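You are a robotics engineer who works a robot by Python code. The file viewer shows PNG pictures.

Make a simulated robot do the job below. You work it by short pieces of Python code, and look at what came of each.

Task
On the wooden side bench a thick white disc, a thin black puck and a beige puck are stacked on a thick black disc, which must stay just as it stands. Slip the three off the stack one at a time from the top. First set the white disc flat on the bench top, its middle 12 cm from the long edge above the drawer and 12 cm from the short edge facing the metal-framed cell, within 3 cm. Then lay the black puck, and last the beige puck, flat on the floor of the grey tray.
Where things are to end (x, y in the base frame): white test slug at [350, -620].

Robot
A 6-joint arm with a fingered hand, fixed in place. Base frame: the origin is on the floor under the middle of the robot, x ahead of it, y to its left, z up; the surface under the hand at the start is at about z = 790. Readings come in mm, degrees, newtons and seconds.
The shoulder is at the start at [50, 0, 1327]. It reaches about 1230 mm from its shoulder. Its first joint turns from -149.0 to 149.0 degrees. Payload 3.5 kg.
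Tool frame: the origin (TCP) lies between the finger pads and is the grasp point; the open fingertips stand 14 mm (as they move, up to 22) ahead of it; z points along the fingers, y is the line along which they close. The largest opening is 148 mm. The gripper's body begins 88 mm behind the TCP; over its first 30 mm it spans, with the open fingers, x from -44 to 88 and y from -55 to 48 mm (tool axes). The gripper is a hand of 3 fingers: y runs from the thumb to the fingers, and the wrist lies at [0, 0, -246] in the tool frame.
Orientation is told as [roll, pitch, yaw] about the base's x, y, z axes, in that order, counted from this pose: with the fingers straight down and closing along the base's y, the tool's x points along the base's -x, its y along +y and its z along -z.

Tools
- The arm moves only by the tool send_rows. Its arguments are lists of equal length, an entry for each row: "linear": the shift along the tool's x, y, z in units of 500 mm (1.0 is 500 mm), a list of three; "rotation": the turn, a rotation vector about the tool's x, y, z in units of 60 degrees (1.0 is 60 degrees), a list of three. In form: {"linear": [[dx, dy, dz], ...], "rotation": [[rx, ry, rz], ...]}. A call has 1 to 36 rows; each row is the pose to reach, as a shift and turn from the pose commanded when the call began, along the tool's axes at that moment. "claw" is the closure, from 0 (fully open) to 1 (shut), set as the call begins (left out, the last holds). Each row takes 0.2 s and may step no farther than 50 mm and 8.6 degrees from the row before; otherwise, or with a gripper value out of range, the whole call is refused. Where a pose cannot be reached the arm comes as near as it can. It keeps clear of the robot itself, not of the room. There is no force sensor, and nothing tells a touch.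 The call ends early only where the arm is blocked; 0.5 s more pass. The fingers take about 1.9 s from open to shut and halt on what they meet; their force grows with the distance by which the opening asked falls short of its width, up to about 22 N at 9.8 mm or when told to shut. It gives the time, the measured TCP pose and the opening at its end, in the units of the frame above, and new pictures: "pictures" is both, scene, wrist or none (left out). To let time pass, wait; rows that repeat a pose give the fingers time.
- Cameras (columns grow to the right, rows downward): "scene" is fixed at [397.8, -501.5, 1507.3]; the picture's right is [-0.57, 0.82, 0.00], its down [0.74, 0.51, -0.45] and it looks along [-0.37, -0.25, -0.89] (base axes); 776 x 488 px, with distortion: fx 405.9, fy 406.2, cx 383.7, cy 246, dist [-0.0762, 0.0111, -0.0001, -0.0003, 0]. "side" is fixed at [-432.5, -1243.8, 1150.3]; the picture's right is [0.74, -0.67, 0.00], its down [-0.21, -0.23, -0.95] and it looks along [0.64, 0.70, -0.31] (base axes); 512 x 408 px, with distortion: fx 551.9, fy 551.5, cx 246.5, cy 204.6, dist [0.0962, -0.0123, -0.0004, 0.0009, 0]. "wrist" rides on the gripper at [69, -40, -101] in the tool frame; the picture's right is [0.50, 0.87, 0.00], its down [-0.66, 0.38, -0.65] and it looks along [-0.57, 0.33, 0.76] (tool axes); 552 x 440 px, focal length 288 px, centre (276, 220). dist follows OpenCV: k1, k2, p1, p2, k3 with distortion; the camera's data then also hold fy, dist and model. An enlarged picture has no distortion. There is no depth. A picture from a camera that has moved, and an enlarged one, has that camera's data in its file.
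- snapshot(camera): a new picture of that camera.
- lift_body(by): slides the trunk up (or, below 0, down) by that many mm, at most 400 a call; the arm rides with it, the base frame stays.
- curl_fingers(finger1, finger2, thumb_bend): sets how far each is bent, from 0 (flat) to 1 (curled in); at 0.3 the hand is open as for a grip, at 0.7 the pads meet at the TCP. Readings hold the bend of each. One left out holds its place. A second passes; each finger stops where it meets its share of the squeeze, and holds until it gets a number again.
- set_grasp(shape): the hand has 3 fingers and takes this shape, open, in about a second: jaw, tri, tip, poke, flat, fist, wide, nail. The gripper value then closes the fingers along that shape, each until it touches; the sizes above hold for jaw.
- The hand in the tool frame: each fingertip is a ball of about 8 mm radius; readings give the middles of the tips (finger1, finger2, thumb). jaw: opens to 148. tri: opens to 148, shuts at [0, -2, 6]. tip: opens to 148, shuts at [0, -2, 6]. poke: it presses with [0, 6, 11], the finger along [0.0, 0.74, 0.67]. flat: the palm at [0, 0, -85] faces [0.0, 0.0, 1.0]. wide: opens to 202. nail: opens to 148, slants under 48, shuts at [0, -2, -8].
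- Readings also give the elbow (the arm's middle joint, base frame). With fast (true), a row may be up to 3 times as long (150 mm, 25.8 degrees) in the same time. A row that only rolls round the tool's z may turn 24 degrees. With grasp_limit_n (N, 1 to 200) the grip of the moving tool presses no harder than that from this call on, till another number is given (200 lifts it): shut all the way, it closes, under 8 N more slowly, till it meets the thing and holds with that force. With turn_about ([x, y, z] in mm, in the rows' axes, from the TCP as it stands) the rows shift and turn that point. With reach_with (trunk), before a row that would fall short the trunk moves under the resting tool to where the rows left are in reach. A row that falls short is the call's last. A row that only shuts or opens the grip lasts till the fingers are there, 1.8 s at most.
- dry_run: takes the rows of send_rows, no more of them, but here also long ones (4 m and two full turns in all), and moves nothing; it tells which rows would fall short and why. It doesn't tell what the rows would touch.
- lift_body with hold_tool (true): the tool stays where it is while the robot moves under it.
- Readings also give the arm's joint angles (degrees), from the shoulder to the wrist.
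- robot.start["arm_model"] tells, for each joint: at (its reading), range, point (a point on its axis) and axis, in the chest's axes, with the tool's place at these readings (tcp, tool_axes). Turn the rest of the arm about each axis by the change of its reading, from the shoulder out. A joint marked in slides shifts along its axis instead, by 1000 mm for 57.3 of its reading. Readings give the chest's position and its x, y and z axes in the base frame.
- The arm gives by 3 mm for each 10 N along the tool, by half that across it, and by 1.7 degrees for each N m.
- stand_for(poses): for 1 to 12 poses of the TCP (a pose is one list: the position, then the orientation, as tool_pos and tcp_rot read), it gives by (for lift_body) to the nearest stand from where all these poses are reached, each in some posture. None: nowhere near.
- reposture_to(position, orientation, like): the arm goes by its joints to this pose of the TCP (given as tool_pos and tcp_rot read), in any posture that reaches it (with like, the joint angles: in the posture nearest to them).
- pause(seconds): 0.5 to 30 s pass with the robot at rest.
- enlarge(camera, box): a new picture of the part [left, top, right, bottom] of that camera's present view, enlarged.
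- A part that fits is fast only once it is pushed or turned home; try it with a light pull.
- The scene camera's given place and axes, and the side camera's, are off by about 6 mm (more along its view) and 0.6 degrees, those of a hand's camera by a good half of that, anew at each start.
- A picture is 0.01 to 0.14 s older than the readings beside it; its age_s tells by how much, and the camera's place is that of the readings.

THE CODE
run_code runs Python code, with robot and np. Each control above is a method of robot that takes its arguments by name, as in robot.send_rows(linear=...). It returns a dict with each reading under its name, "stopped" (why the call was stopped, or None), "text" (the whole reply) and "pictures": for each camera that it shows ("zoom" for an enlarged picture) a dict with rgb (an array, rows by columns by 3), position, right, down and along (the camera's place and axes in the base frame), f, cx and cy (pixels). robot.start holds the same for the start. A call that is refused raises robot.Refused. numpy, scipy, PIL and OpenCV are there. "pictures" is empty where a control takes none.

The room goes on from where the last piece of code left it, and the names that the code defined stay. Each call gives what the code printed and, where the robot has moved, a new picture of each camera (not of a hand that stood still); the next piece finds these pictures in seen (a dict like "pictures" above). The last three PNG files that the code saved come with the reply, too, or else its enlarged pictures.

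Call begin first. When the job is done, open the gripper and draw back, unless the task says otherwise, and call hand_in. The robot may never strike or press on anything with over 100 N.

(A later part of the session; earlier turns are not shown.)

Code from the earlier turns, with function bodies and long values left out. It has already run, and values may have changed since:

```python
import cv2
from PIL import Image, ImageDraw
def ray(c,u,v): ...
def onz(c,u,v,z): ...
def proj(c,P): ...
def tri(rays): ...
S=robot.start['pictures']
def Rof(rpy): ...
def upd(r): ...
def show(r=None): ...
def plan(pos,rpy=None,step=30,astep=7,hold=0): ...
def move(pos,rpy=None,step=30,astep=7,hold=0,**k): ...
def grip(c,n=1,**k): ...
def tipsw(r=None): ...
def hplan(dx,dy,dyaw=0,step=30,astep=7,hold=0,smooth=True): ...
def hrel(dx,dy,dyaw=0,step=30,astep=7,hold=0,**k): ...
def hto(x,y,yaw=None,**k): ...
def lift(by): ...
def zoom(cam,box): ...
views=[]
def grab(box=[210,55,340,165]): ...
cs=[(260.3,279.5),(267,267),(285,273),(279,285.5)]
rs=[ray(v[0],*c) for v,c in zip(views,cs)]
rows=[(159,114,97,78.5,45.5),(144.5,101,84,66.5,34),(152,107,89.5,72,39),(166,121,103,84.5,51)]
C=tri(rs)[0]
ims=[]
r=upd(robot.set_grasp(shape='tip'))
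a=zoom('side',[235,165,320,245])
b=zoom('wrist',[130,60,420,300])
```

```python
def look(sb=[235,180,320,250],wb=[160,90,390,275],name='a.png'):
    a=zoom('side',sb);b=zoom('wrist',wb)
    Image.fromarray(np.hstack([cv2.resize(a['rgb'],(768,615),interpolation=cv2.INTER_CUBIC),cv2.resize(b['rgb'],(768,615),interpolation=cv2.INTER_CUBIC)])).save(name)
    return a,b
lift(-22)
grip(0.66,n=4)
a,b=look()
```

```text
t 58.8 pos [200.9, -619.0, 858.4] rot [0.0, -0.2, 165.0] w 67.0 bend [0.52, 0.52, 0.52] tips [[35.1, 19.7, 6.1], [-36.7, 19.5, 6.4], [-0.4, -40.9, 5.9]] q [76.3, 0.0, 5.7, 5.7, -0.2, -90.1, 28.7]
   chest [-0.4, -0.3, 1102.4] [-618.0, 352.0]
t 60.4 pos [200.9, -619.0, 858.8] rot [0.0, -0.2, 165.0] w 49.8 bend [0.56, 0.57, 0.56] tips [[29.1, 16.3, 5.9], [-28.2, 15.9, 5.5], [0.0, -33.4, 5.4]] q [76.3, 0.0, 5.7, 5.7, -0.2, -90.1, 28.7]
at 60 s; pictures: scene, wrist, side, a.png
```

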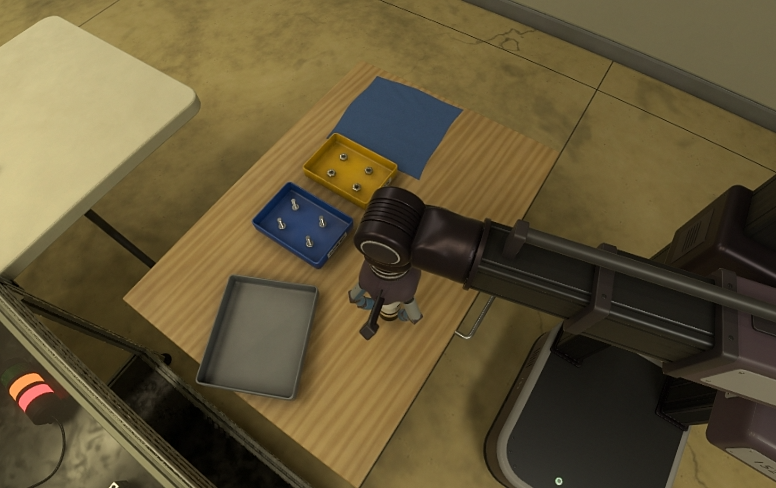

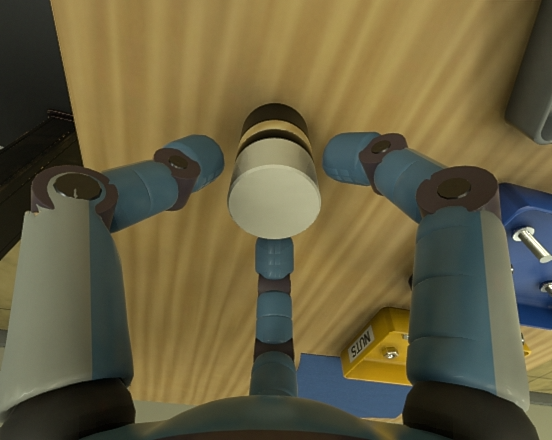

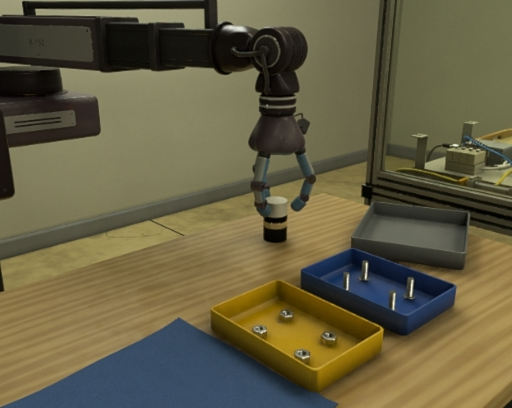

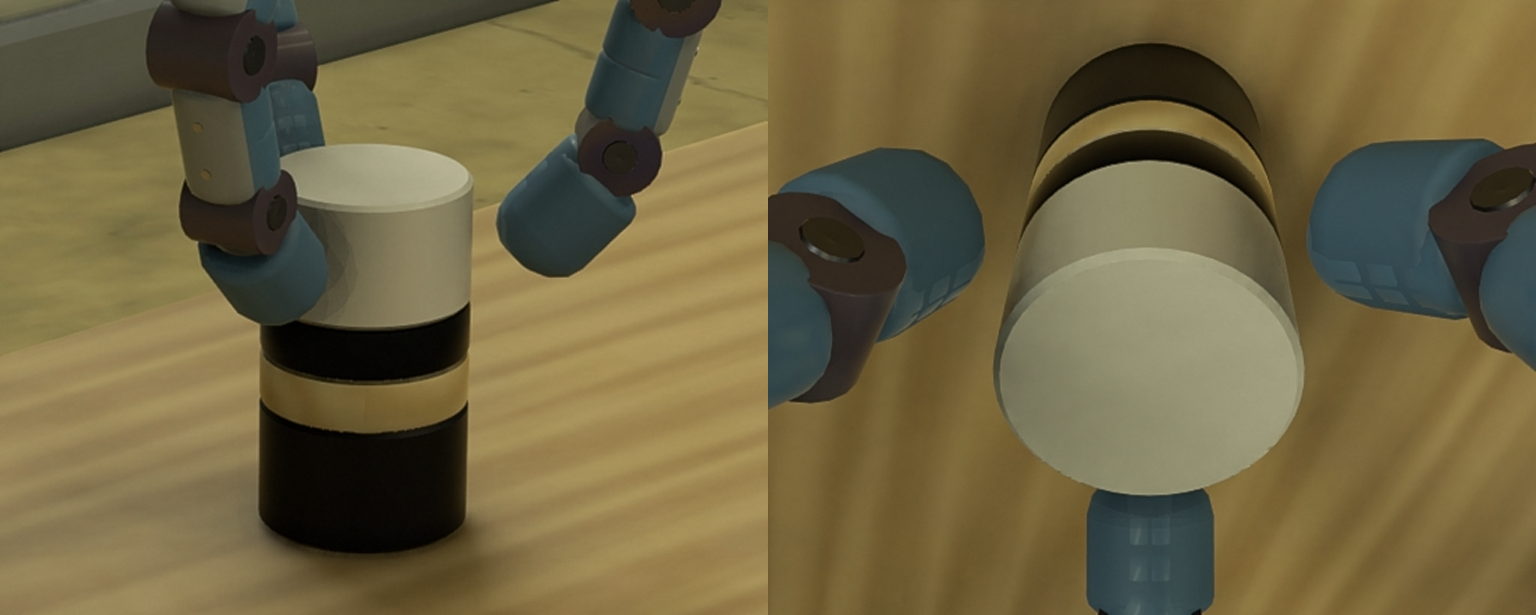

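```python
ref_side=a;ref_wr=b
grip(1.0,n=3,grasp_limit_n=7)
r=upd(robot.pause(seconds=0.7));show(r);print(r['text'])
a,b=look()
```

```text
t 61.6 pos [200.9, -619.0, 858.8] rot [0.0, -0.2, 165.0] w 37.6 bend [0.61, 0.6, 0.6] tips [[22.4, 12.5, 6.5], [-22.4, 13.1, 5.3], [-0.3, -26.0, 6.8]] q [76.3, 0.0, 5.7, 5.7, -0.2, -90.1, 28.7]
t 62.3 pos [200.9, -619.0, 858.8] rot [0.0, -0.2, 165.0] w 37.4 bend [0.61, 0.6, 0.6] tips [[22.4, 12.5, 6.5], [-22.9, 13.2, 5.5], [-0.3, -26.0, 6.8]] q [76.3, 0.0, 5.7, 5.7, -0.2, -90.1, 28.7]
time_s: 62.3
tool_pos: [200.9, -619.0, 858.8]
tcp_rot: [0.0, -0.2, 165.0]
width: 37.4
shape: tip
bend: [0.61, 0.6, 0.6]
fingertips: [[22.4, 12.5, 6.5], [-22.9, 13.2, 5.5], [-0.3, -26.0, 6.8]]
joint angles: [76.3, 0.0, 5.7, 5.7, -0.2, -90.1, 28.7]
elbow: [178.6, -521.7, 1103.3]
trunk travel left (down, up): [-618.0, 352.0]
chest position: [-0.4, -0.3, 1102.8]
chest axes: [[1.0, 0.0, 0.0001], [0.0, 1.0, 0.0001], [-0.0001, -0.0001, 1.0]]
at 62 s; pictures: scene, wrist, side, a.png
```

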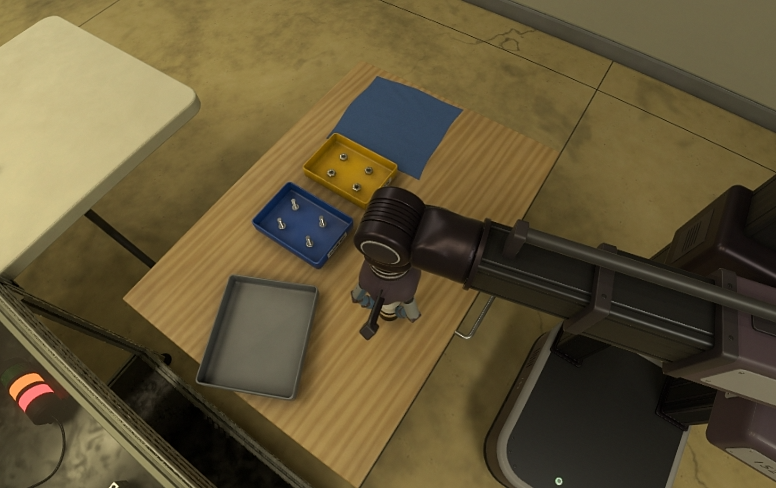

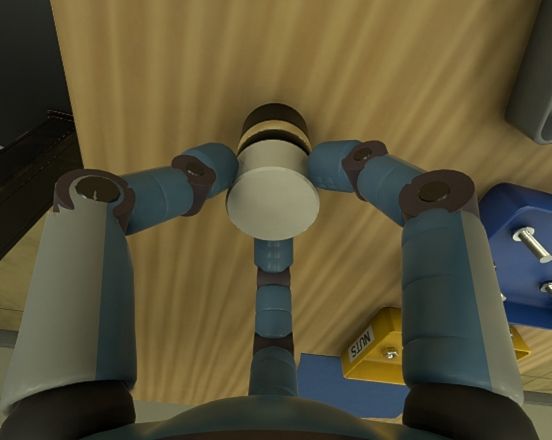

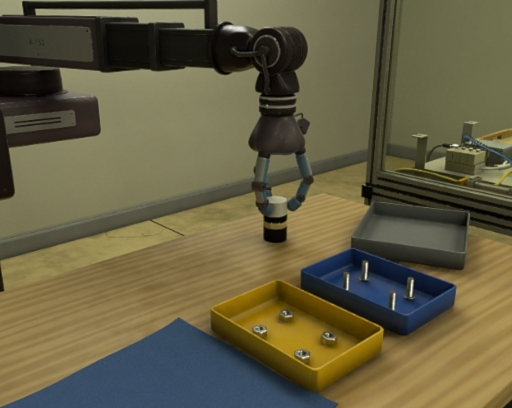

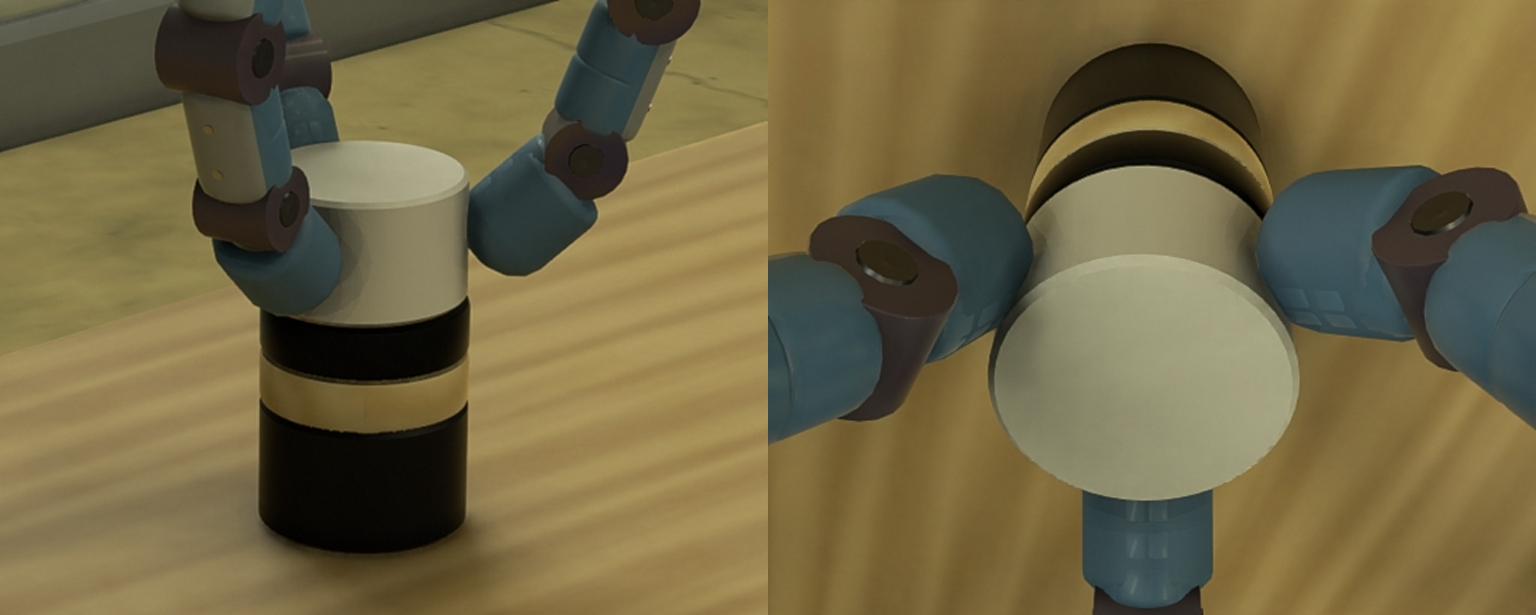

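```python
lift(8)
a,b=look()
```

```text
t 63.1 pos [201.2, -619.7, 865.4] rot [0.0, -0.2, 165.0] w 37.4 bend [0.61, 0.6, 0.6] tips [[22.4, 12.5, 6.5], [-22.9, 13.2, 5.5], [-0.3, -26.0, 6.8]] q [76.3, 0.0, 5.7, 5.7, -0.2, -90.1, 28.7]
   chest [0.3, -0.0, 1110.1] [-626.0, 344.0]
at 63 s; pictures: scene, wrist, side, a.png
```

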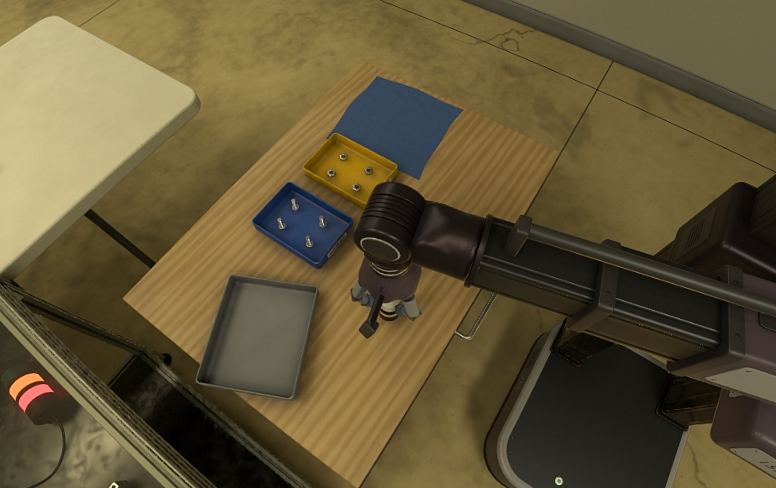

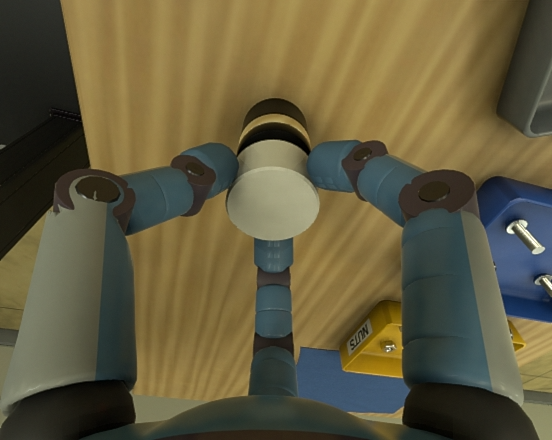

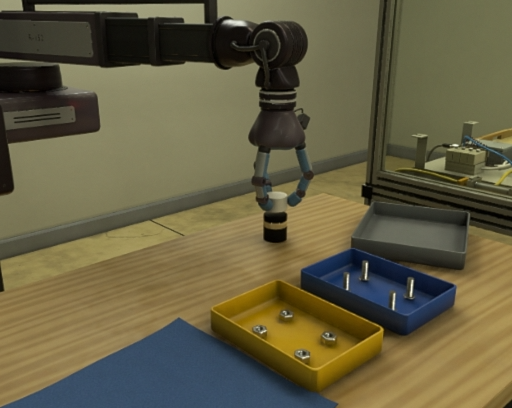

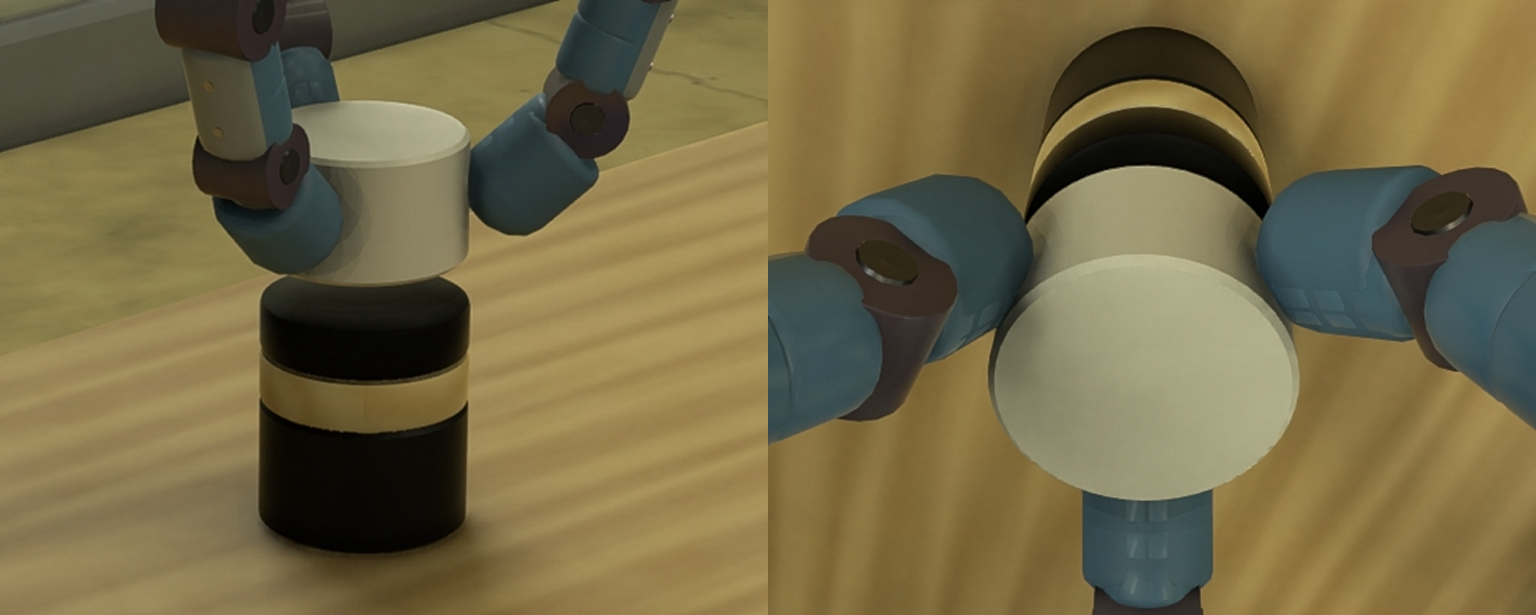

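```python
lift(27)
hrel(150,0,40,step=15,astep=4,hold=2)
lift(-70)
print(proj(S['side'],[[350,-620,790],[350,-620,825]]))
a,b=look(sb=[290,165,375,235])
```

```text
t 64.0 pos [200.1, -619.8, 892.5] rot [0.0, -0.2, 165.0] w 37.4 bend [0.61, 0.6, 0.6] tips [[22.4, 12.5, 6.5], [-22.9, 13.2, 5.5], [-0.3, -26.0, 6.8]] q [76.4, 0.0, 5.7, 5.7, -0.2, -90.1, 28.7]
   chest [0.8, 0.3, 1139.5] [-653.0, 317.0]
t 67.4 pos [349.8, -619.4, 892.1] rot [-0.1, 0.1, -155.1] w 36.7 bend [0.6, 0.6, 0.6] tips [[21.2, 12.7, 6.3], [-23.6, 12.3, 6.1], [-0.3, -26.0, 6.8]] q [64.2, 0.0, 7.1, 7.1, 0.0, -90.1, 0.9]
t 68.6 pos [349.7, -618.7, 823.1] rot [0.0, 0.1, -155.1] w 36.7 bend [0.6, 0.6, 0.6] tips [[21.2, 12.7, 6.3], [-23.6, 12.3, 6.1], [-0.3, -26.0, 6.8]] q [64.2, 0.0, 7.1, 7.1, 0.0, -90.0, 0.9]
   chest [-0.5, -0.2, 1068.2] [-583.0, 387.0]
[[330.69864639 222.75178147]
 [331.57873573 205.26229175]]
at 69 s; pictures: scene, wrist, side, a.png
```

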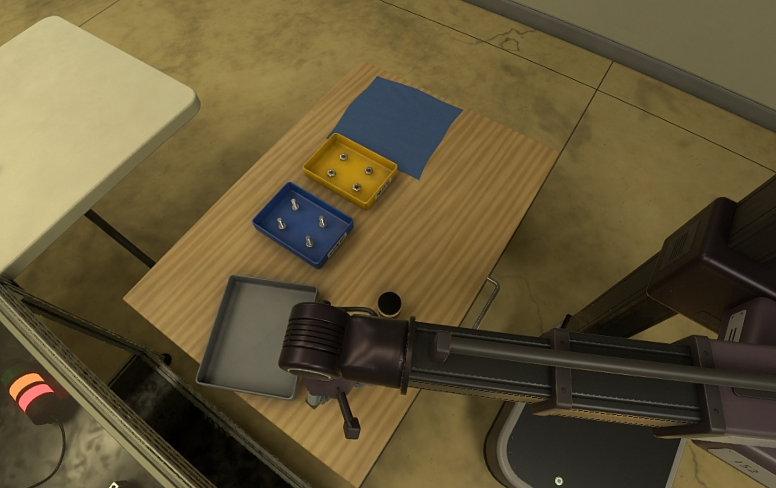

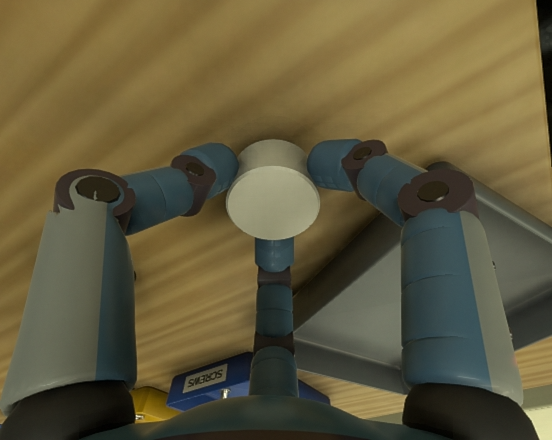

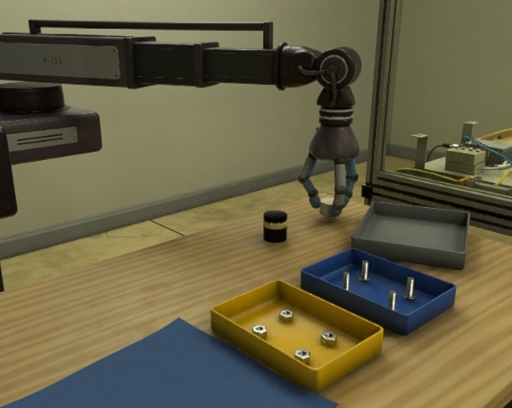

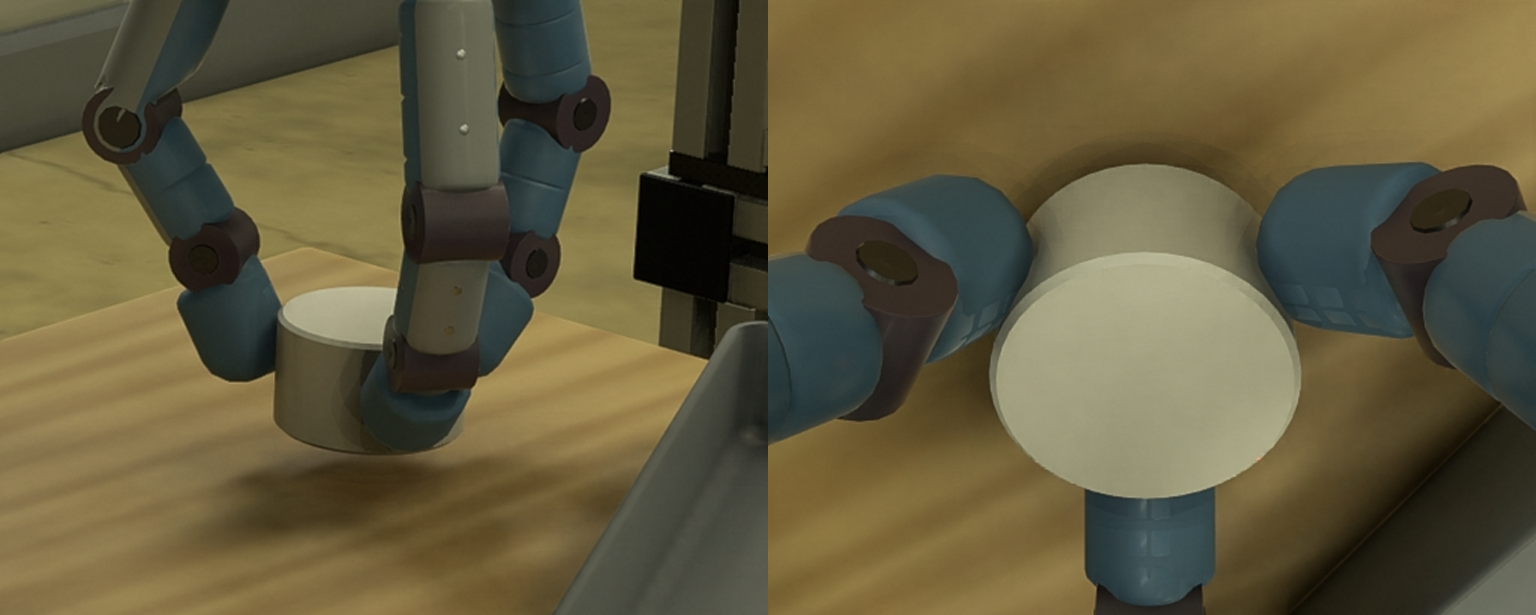

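```python
def shift(im0,im1,box):
    x0,y0,x1,y1=box
    g0=cv2.cvtColor(im0,cv2.COLOR_RGB2GRAY).astype(np.float32);g1=cv2.cvtColor(im1,cv2.COLOR_RGB2GRAY).astype(np.float32)
    m=cv2.matchTemplate(g1,g0[y0:y1,x0:x1],cv2.TM_CCOEFF_NORMED)
    _,mx,_,(i,j)=cv2.minMaxLoc(m)
    def sub(a,b,c): return 0.5*(a-c)/(a-2*b+c)
    try: return round(i-x0+sub(*m[j,i-1:i+2]),2),round(j-y0+sub(*m[j-1:j+2,i]),2),round(mx,3)
    except Exception: return i-x0,j-y0,mx
sb=[290,165,375,235]
a0=a['rgb'];fr=[]
for d in (-7,-2,-1.5):
    lift(d);z=zoom('side',sb);fr.append(z['rgb'])
    print('disc',shift(a0,z['rgb'],(190,195,250,240)),'knuckle',shift(a0,z['rgb'],(265,120,340,180)))
a,b=look(sb=sb)
```

```text
t 69.3 pos [348.4, -618.5, 815.1] rot [0.0, 0.1, -155.1] w 37.4 bend [0.61, 0.6, 0.6] tips [[21.9, 12.8, 6.1], [-23.3, 13.7, 4.9], [-0.3, -26.0, 6.8]] q [64.2, 0.0, 7.1, 7.1, 0.0, -90.0, 0.9]
   chest [-0.8, 0.6, 1061.1] [-576.0, 394.0]
disc (np.float32(-1.52), np.float32(20.1), 0.997) knuckle (np.float32(-1.27), np.float32(21.47), 0.979)
t 70.2 pos [350.2, -619.5, 813.2] rot [0.0, 0.1, -155.1] w 37.4 bend [0.61, 0.6, 0.6] tips [[21.9, 12.8, 6.1], [-23.3, 13.7, 4.9], [-0.3, -26.0, 6.8]] q [64.2, 0.0, 7.1, 7.1, 0.0, -90.0, 1.0]
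   chest [-0.0, -0.1, 1059.5] [-574.0, 396.0]
disc (np.float32(-1.85), np.float32(26.29), 0.995) knuckle (np.float32(-1.57), np.float32(28.18), 0.972)
t 70.9 pos [350.1, -619.2, 812.3] rot [0.0, 0.1, -155.1] w 37.5 bend [0.61, 0.6, 0.6] tips [[21.9, 12.8, 6.1], [-23.3, 13.7, 4.9], [-0.3, -26.0, 6.8]] q [64.2, 0.0, 7.1, 7.1, 0.0, -90.0, 1.0]
   chest [0.5, 0.6, 1057.4] [-573.0, 397.0]
disc (np.float32(-1.54), np.float32(30.13), 0.996) knuckle (np.float32(-1.64), np.float32(32.18), 0.975)
at 71 s; pictures: scene, wrist, side, a.png
```

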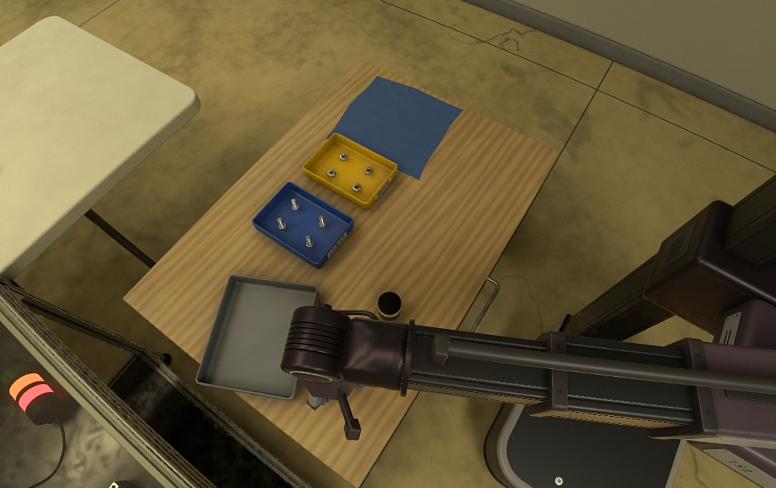

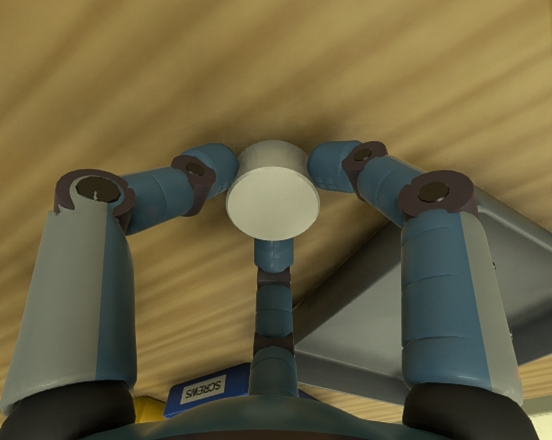

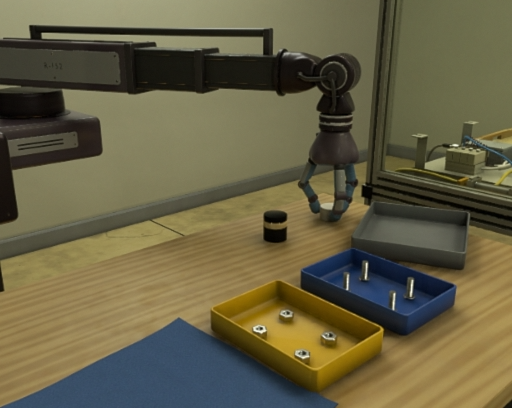

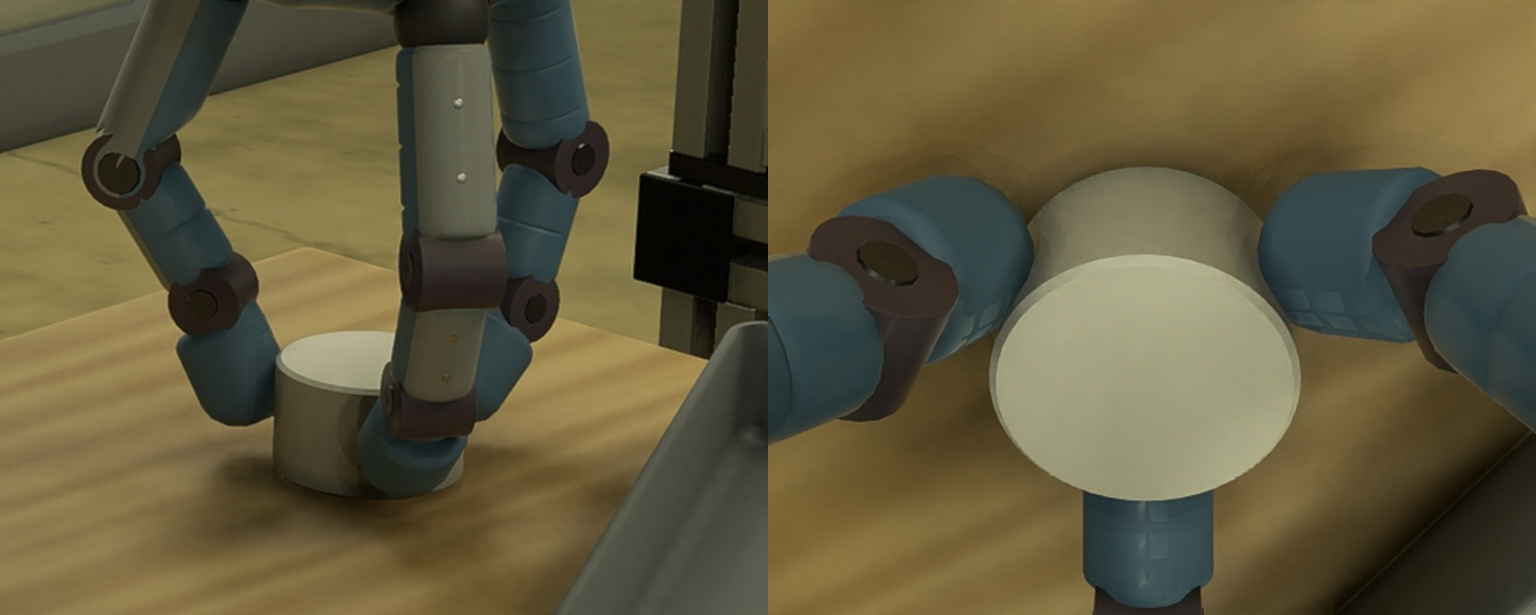

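```python
lift(-1.0);z=zoom('side',sb)
print('disc',shift(a0,z['rgb'],(190,195,250,240)),'knuckle',shift(a0,z['rgb'],(265,120,340,180)))
```

```text
t 71.5 pos [350.1, -617.3, 810.6] rot [0.0, 0.2, -155.1] w 37.3 bend [0.6, 0.6, 0.6] tips [[22.7, 11.5, 6.2], [-23.6, 14.3, 5.0], [-0.3, -26.0, 6.8]] q [64.2, 0.0, 7.1, 7.1, 0.0, -90.0, 1.0]
   chest [-0.5, -0.3, 1057.0] [-572.0, 398.0]
disc (np.float32(-0.79), np.float32(31.96), 0.997) knuckle (np.float32(-0.71), np.float32(34.91), 0.981)
at 71 s; pictures: scene, wrist, side, 091_zoom.png
```

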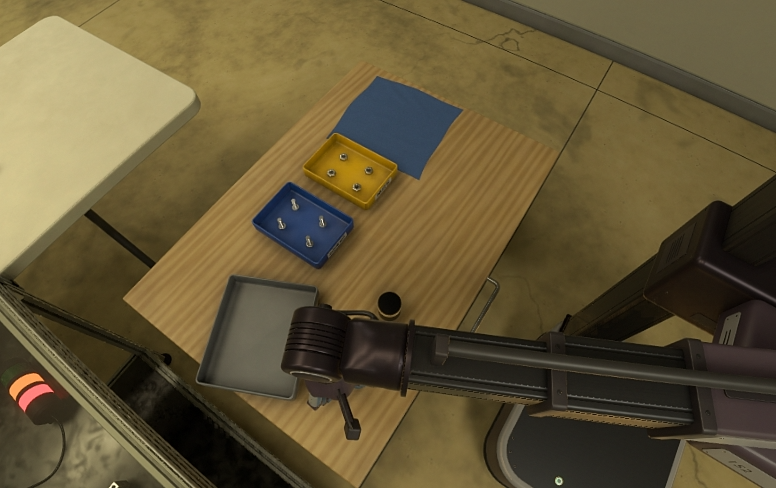

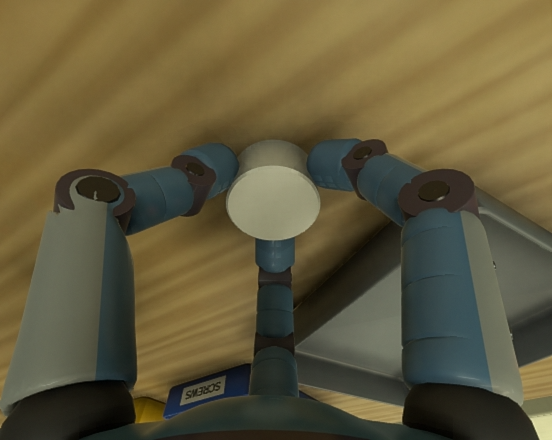

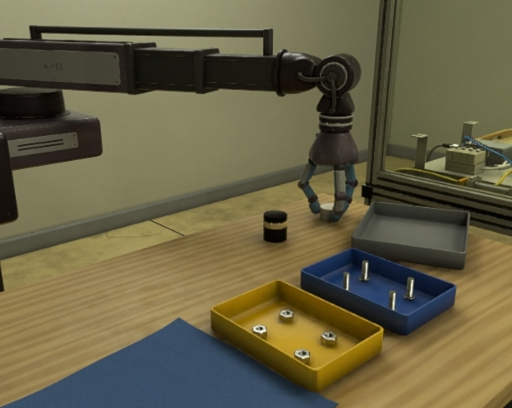

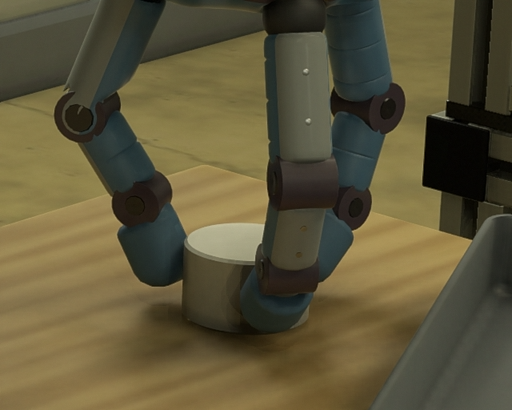

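```python
lift(-0.7);z=zoom('side',sb)
print('disc',shift(a0,z['rgb'],(190,195,250,240)),'knuckle',shift(a0,z['rgb'],(265,120,340,180)))
grip(0.63,n=4)
z=zoom('side',sb)
print('disc',shift(a0,z['rgb'],(190,195,250,240)))
a,b=look(sb=sb)
```

```text
t 72.2 pos [350.1, -619.4, 809.6] rot [0.0, 0.2, -155.1] w 37.6 bend [0.61, 0.6, 0.6] tips [[22.7, 11.5, 6.2], [-23.6, 14.3, 5.0], [0.2, -26.3, 5.1]] q [64.2, 0.0, 7.1, 7.1, 0.1, -90.0, 1.0]
   chest [-0.9, -1.1, 1055.7] [-571.0, 399.0]
disc (np.float32(-0.35), np.float32(32.84), 0.994) knuckle (np.float32(-1.07), np.float32(37.01), 0.991)
t 74.0 pos [350.1, -619.6, 809.2] rot [0.0, 0.1, -155.1] w 53.8 bend [0.55, 0.55, 0.55] tips [[30.3, 18.3, 6.3], [-30.4, 18.0, 5.3], [-0.3, -34.5, 6.1]] q [64.2, 0.0, 7.1, 7.1, 0.0, -90.0, 1.0]
disc (np.float32(0.07), np.float32(32.78), 0.987)
at 74 s; pictures: scene, wrist, side, a.png
```

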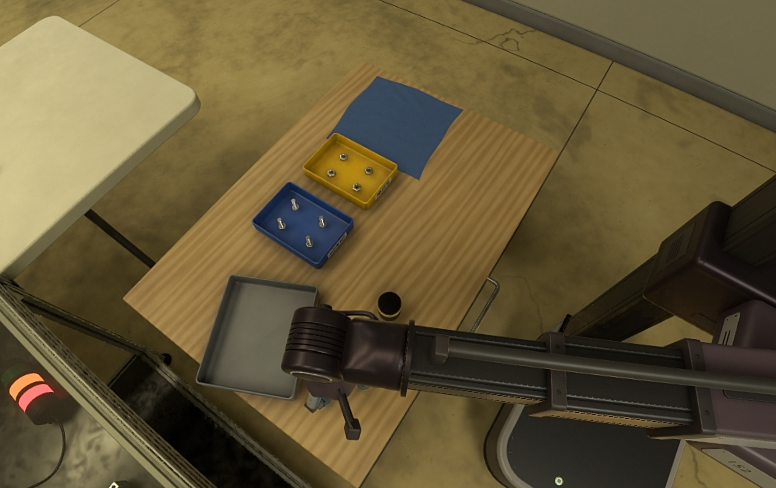

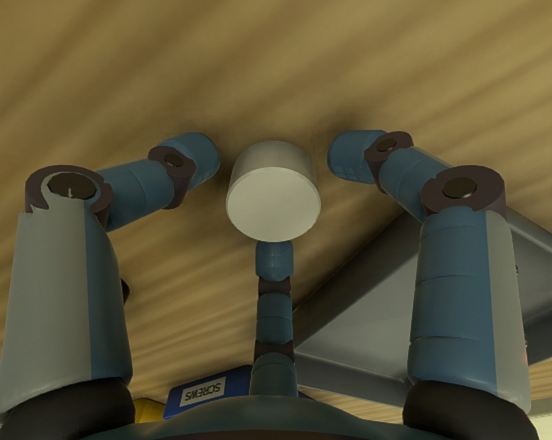

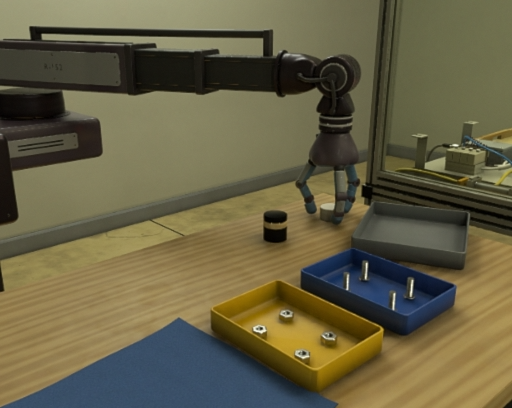

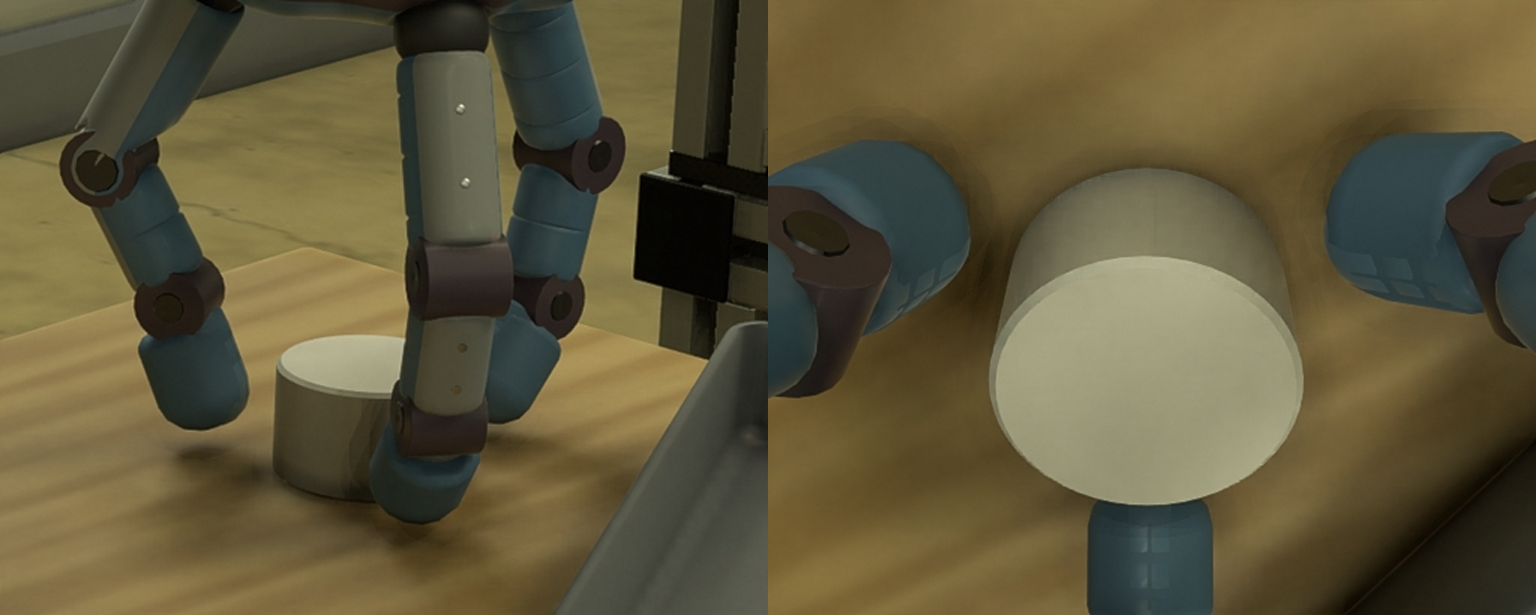

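```python
lift(82)
hrel(-149.6,-0.4,-40,step=20,astep=5,hold=2)
lift(-35.3)
a,b=look()
print('wrist base vs ref',shift(ref_wr['rgb'],b['rgb'],(210,20,340,100)))
print('side base vs ref',shift(ref_side['rgb'],a['rgb'],(160,270,330,380)))
```

```text
t 75.3 pos [350.2, -618.9, 892.5] rot [0.0, 0.1, -155.1] w 53.7 bend [0.55, 0.55, 0.55] tips [[30.3, 18.3, 6.3], [-30.4, 18.0, 5.3], [-0.3, -34.5, 6.1]] q [64.2, 0.0, 7.1, 7.1, 0.0, -90.0, 0.9]
   chest [0.1, 0.1, 1138.5] [-653.0, 317.0]
t 78.2 pos [199.0, -618.8, 890.9] rot [-0.2, 0.0, 165.2] w 53.7 bend [0.55, 0.55, 0.55] tips [[30.3, 18.3, 6.3], [-30.4, 18.0, 5.3], [-0.3, -34.5, 6.1]] q [76.5, 0.0, 5.7, 5.7, 0.1, -90.3, 28.2]
t 79.2 pos [200.3, -619.4, 856.2] rot [-0.2, 0.0, 165.2] w 53.7 bend [0.55, 0.55, 0.55] tips [[30.3, 18.3, 6.3], [-30.4, 18.0, 5.3], [-0.3, -34.5, 6.1]] q [76.5, 0.0, 5.7, 5.7, 0.1, -90.3, 28.1]
   chest [0.7, -0.2, 1101.8] [-618.0, 352.0]
wrist base vs ref (np.float32(-0.49), np.float32(-0.05), 0.995)
side base vs ref (np.float32(-0.02), np.float32(-0.03), 1.0)
at 79 s; pictures: scene, wrist, side, a.png
```

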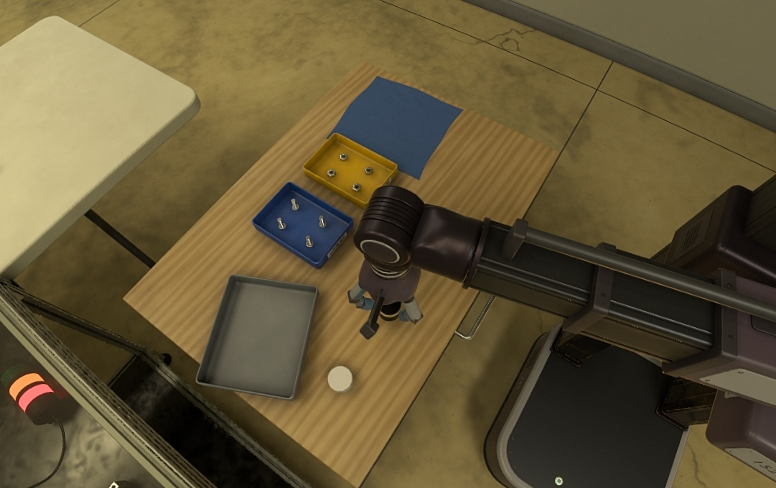

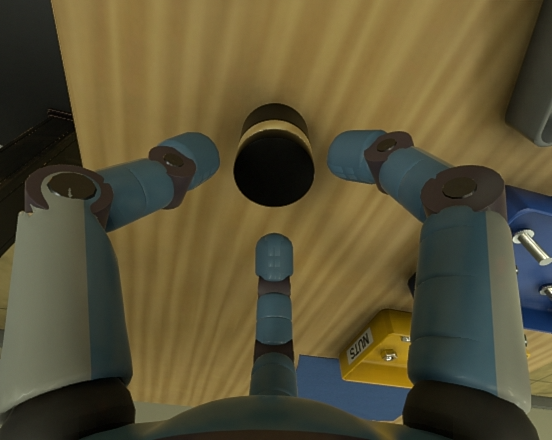

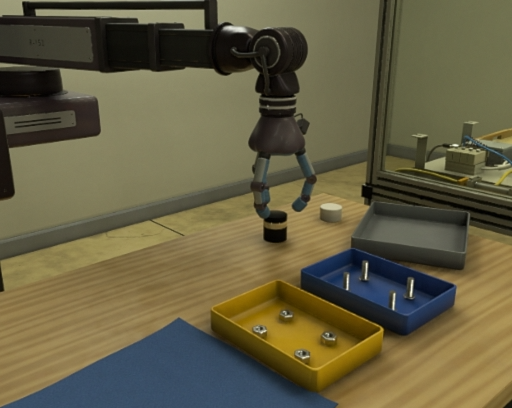

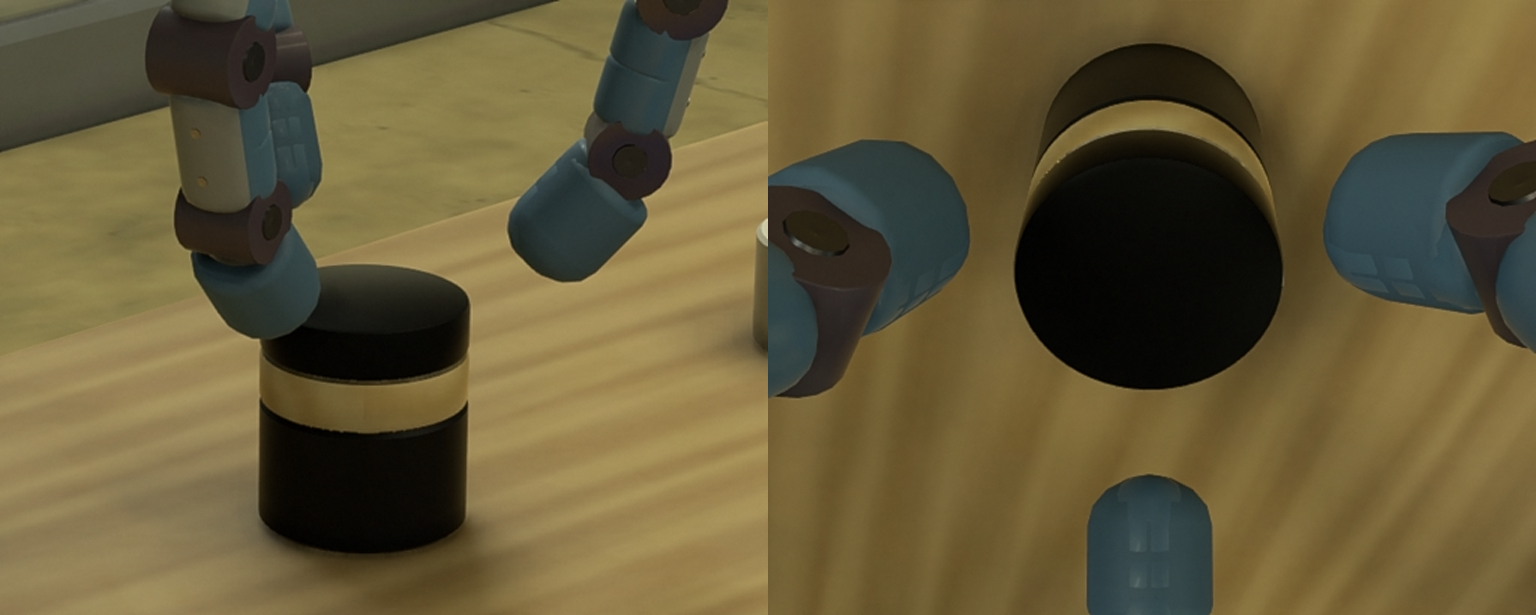

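```python
hrel(0.3,-0.4,0,hold=1)
lift(-19)
grip(0.69,n=4)
a,b=look(sb=[245,195,310,247])
```

```text
t 79.7 pos [198.6, -620.4, 857.3] rot [-0.2, 0.0, 165.2] w 53.7 bend [0.55, 0.55, 0.55] tips [[30.3, 18.3, 6.3], [-30.4, 18.0, 5.3], [-0.3, -34.5, 6.1]] q [76.5, 0.0, 5.7, 5.7, 0.1, -90.3, 28.2]
t 80.5 pos [200.4, -620.4, 837.2] rot [-0.2, 0.0, 165.2] w 53.7 bend [0.55, 0.55, 0.55] tips [[30.3, 18.3, 6.3], [-30.4, 18.0, 5.3], [-0.3, -34.5, 6.1]] q [76.4, 0.0, 5.7, 5.7, 0.1, -90.3, 28.2]
   chest [0.6, -0.6, 1082.5] [-599.0, 371.0]
t 81.8 pos [200.3, -620.4, 837.7] rot [-0.2, 0.0, 165.2] w 44.8 bend [0.58, 0.58, 0.58] tips [[27.5, 16.0, 6.3], [-26.8, 15.5, 5.7], [-0.1, -31.1, 6.0]] q [76.5, 0.0, 5.7, 5.7, 0.1, -90.3, 28.2]
at 82 s; pictures: scene, wrist, side, a.png
```

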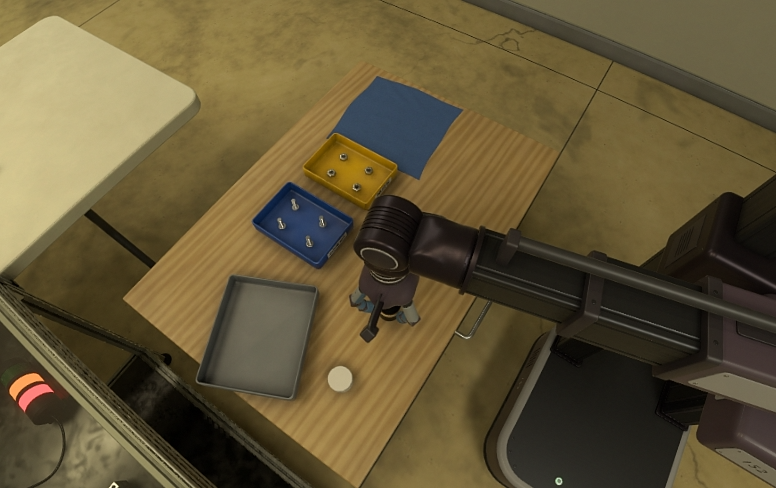

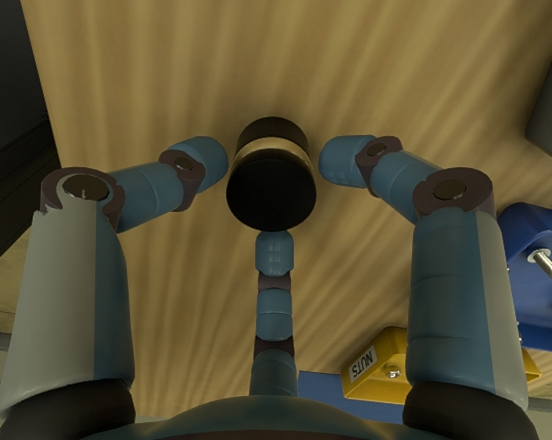

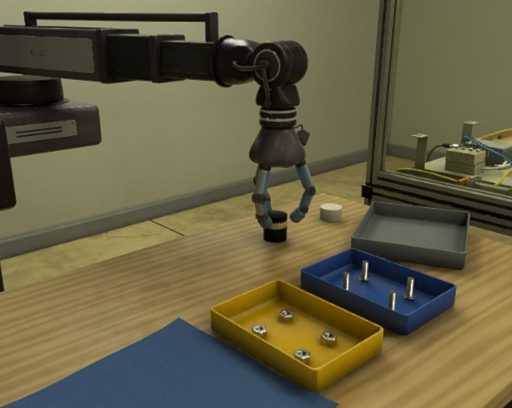

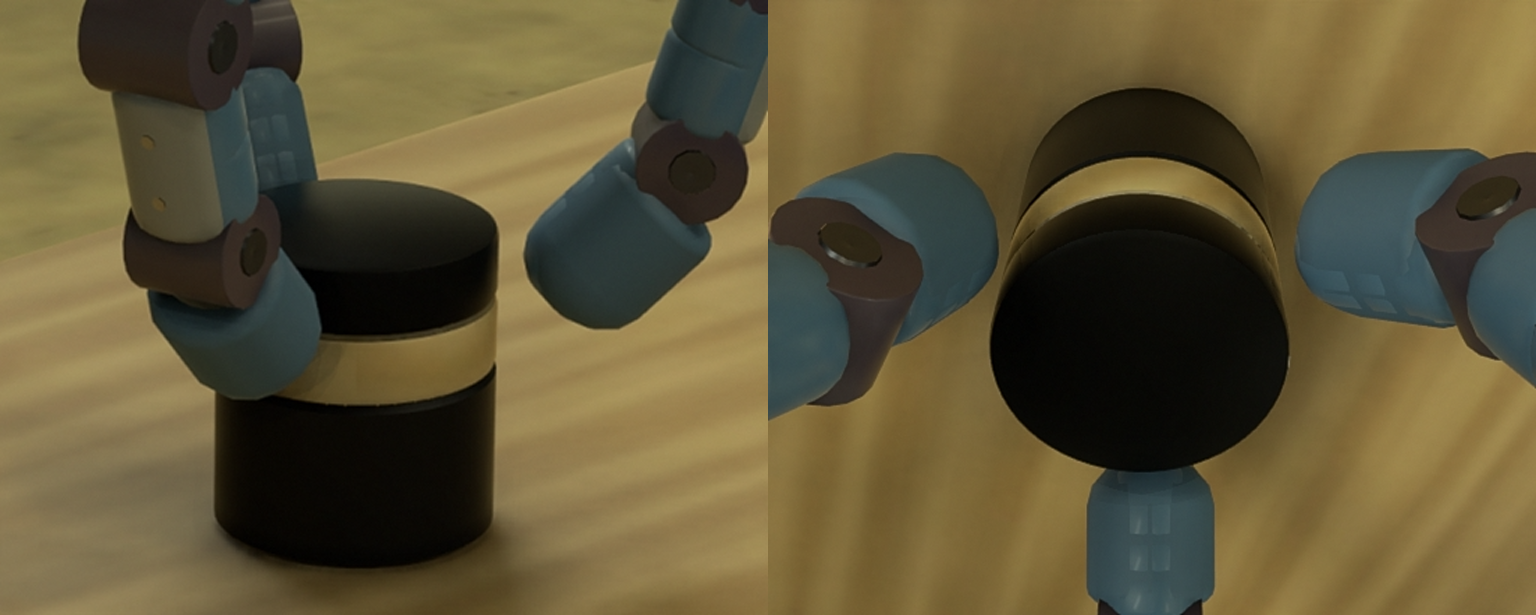

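```python
sb2=[245,195,310,247]
ref2_side,ref2_wr=a,b
hrel(-0.13,0.48,0,hold=1)
lift(0.6)
grip(1.0,n=3,grasp_limit_n=5)
r=upd(robot.pause(seconds=0.7));show(r)
a,b=look(sb=sb2)
print('side base vs ref',shift(ref2_side['rgb'],a['rgb'],(135,275,345,390)))
```

```text
t 82.3 pos [200.3, -620.4, 837.7] rot [-0.2, 0.0, 165.2] w 44.8 bend [0.58, 0.58, 0.58] tips [[27.5, 16.0, 6.3], [-26.8, 15.5, 5.7], [-0.1, -31.1, 6.0]] q [76.5, 0.0, 5.7, 5.7, 0.1, -90.3, 28.2]
t 82.8 pos [199.8, -620.7, 838.9] rot [-0.2, 0.0, 165.2] w 44.8 bend [0.58, 0.58, 0.58] tips [[27.5, 16.0, 6.3], [-26.8, 15.5, 5.7], [-0.1, -31.1, 6.0]] q [76.5, 0.0, 5.7, 5.7, 0.1, -90.3, 28.1]
   chest [0.4, -0.1, 1085.2] [-599.0, 371.0]
t 84.0 pos [199.8, -620.7, 838.8] rot [-0.2, 0.0, 165.2] w 35.9 bend [0.6, 0.6, 0.6] tips [[23.0, 13.9, 6.6], [-23.1, 12.7, 6.1], [-0.3, -24.8, 5.6]] q [76.5, 0.0, 5.7, 5.7, 0.1, -90.3, 28.1]
t 84.7 pos [199.8, -620.7, 838.8] rot [-0.2, 0.0, 165.2] w 35.9 bend [0.6, 0.6, 0.6] tips [[23.0, 13.9, 6.6], [-23.1, 12.7, 6.1], [-0.3, -24.8, 5.6]] q [76.5, 0.0, 5.7, 5.7, 0.1, -90.3, 28.1]
side base vs ref (np.float32(0.02), np.float32(0.05), 0.999)
at 85 s; pictures: scene, wrist, side, a.png
```

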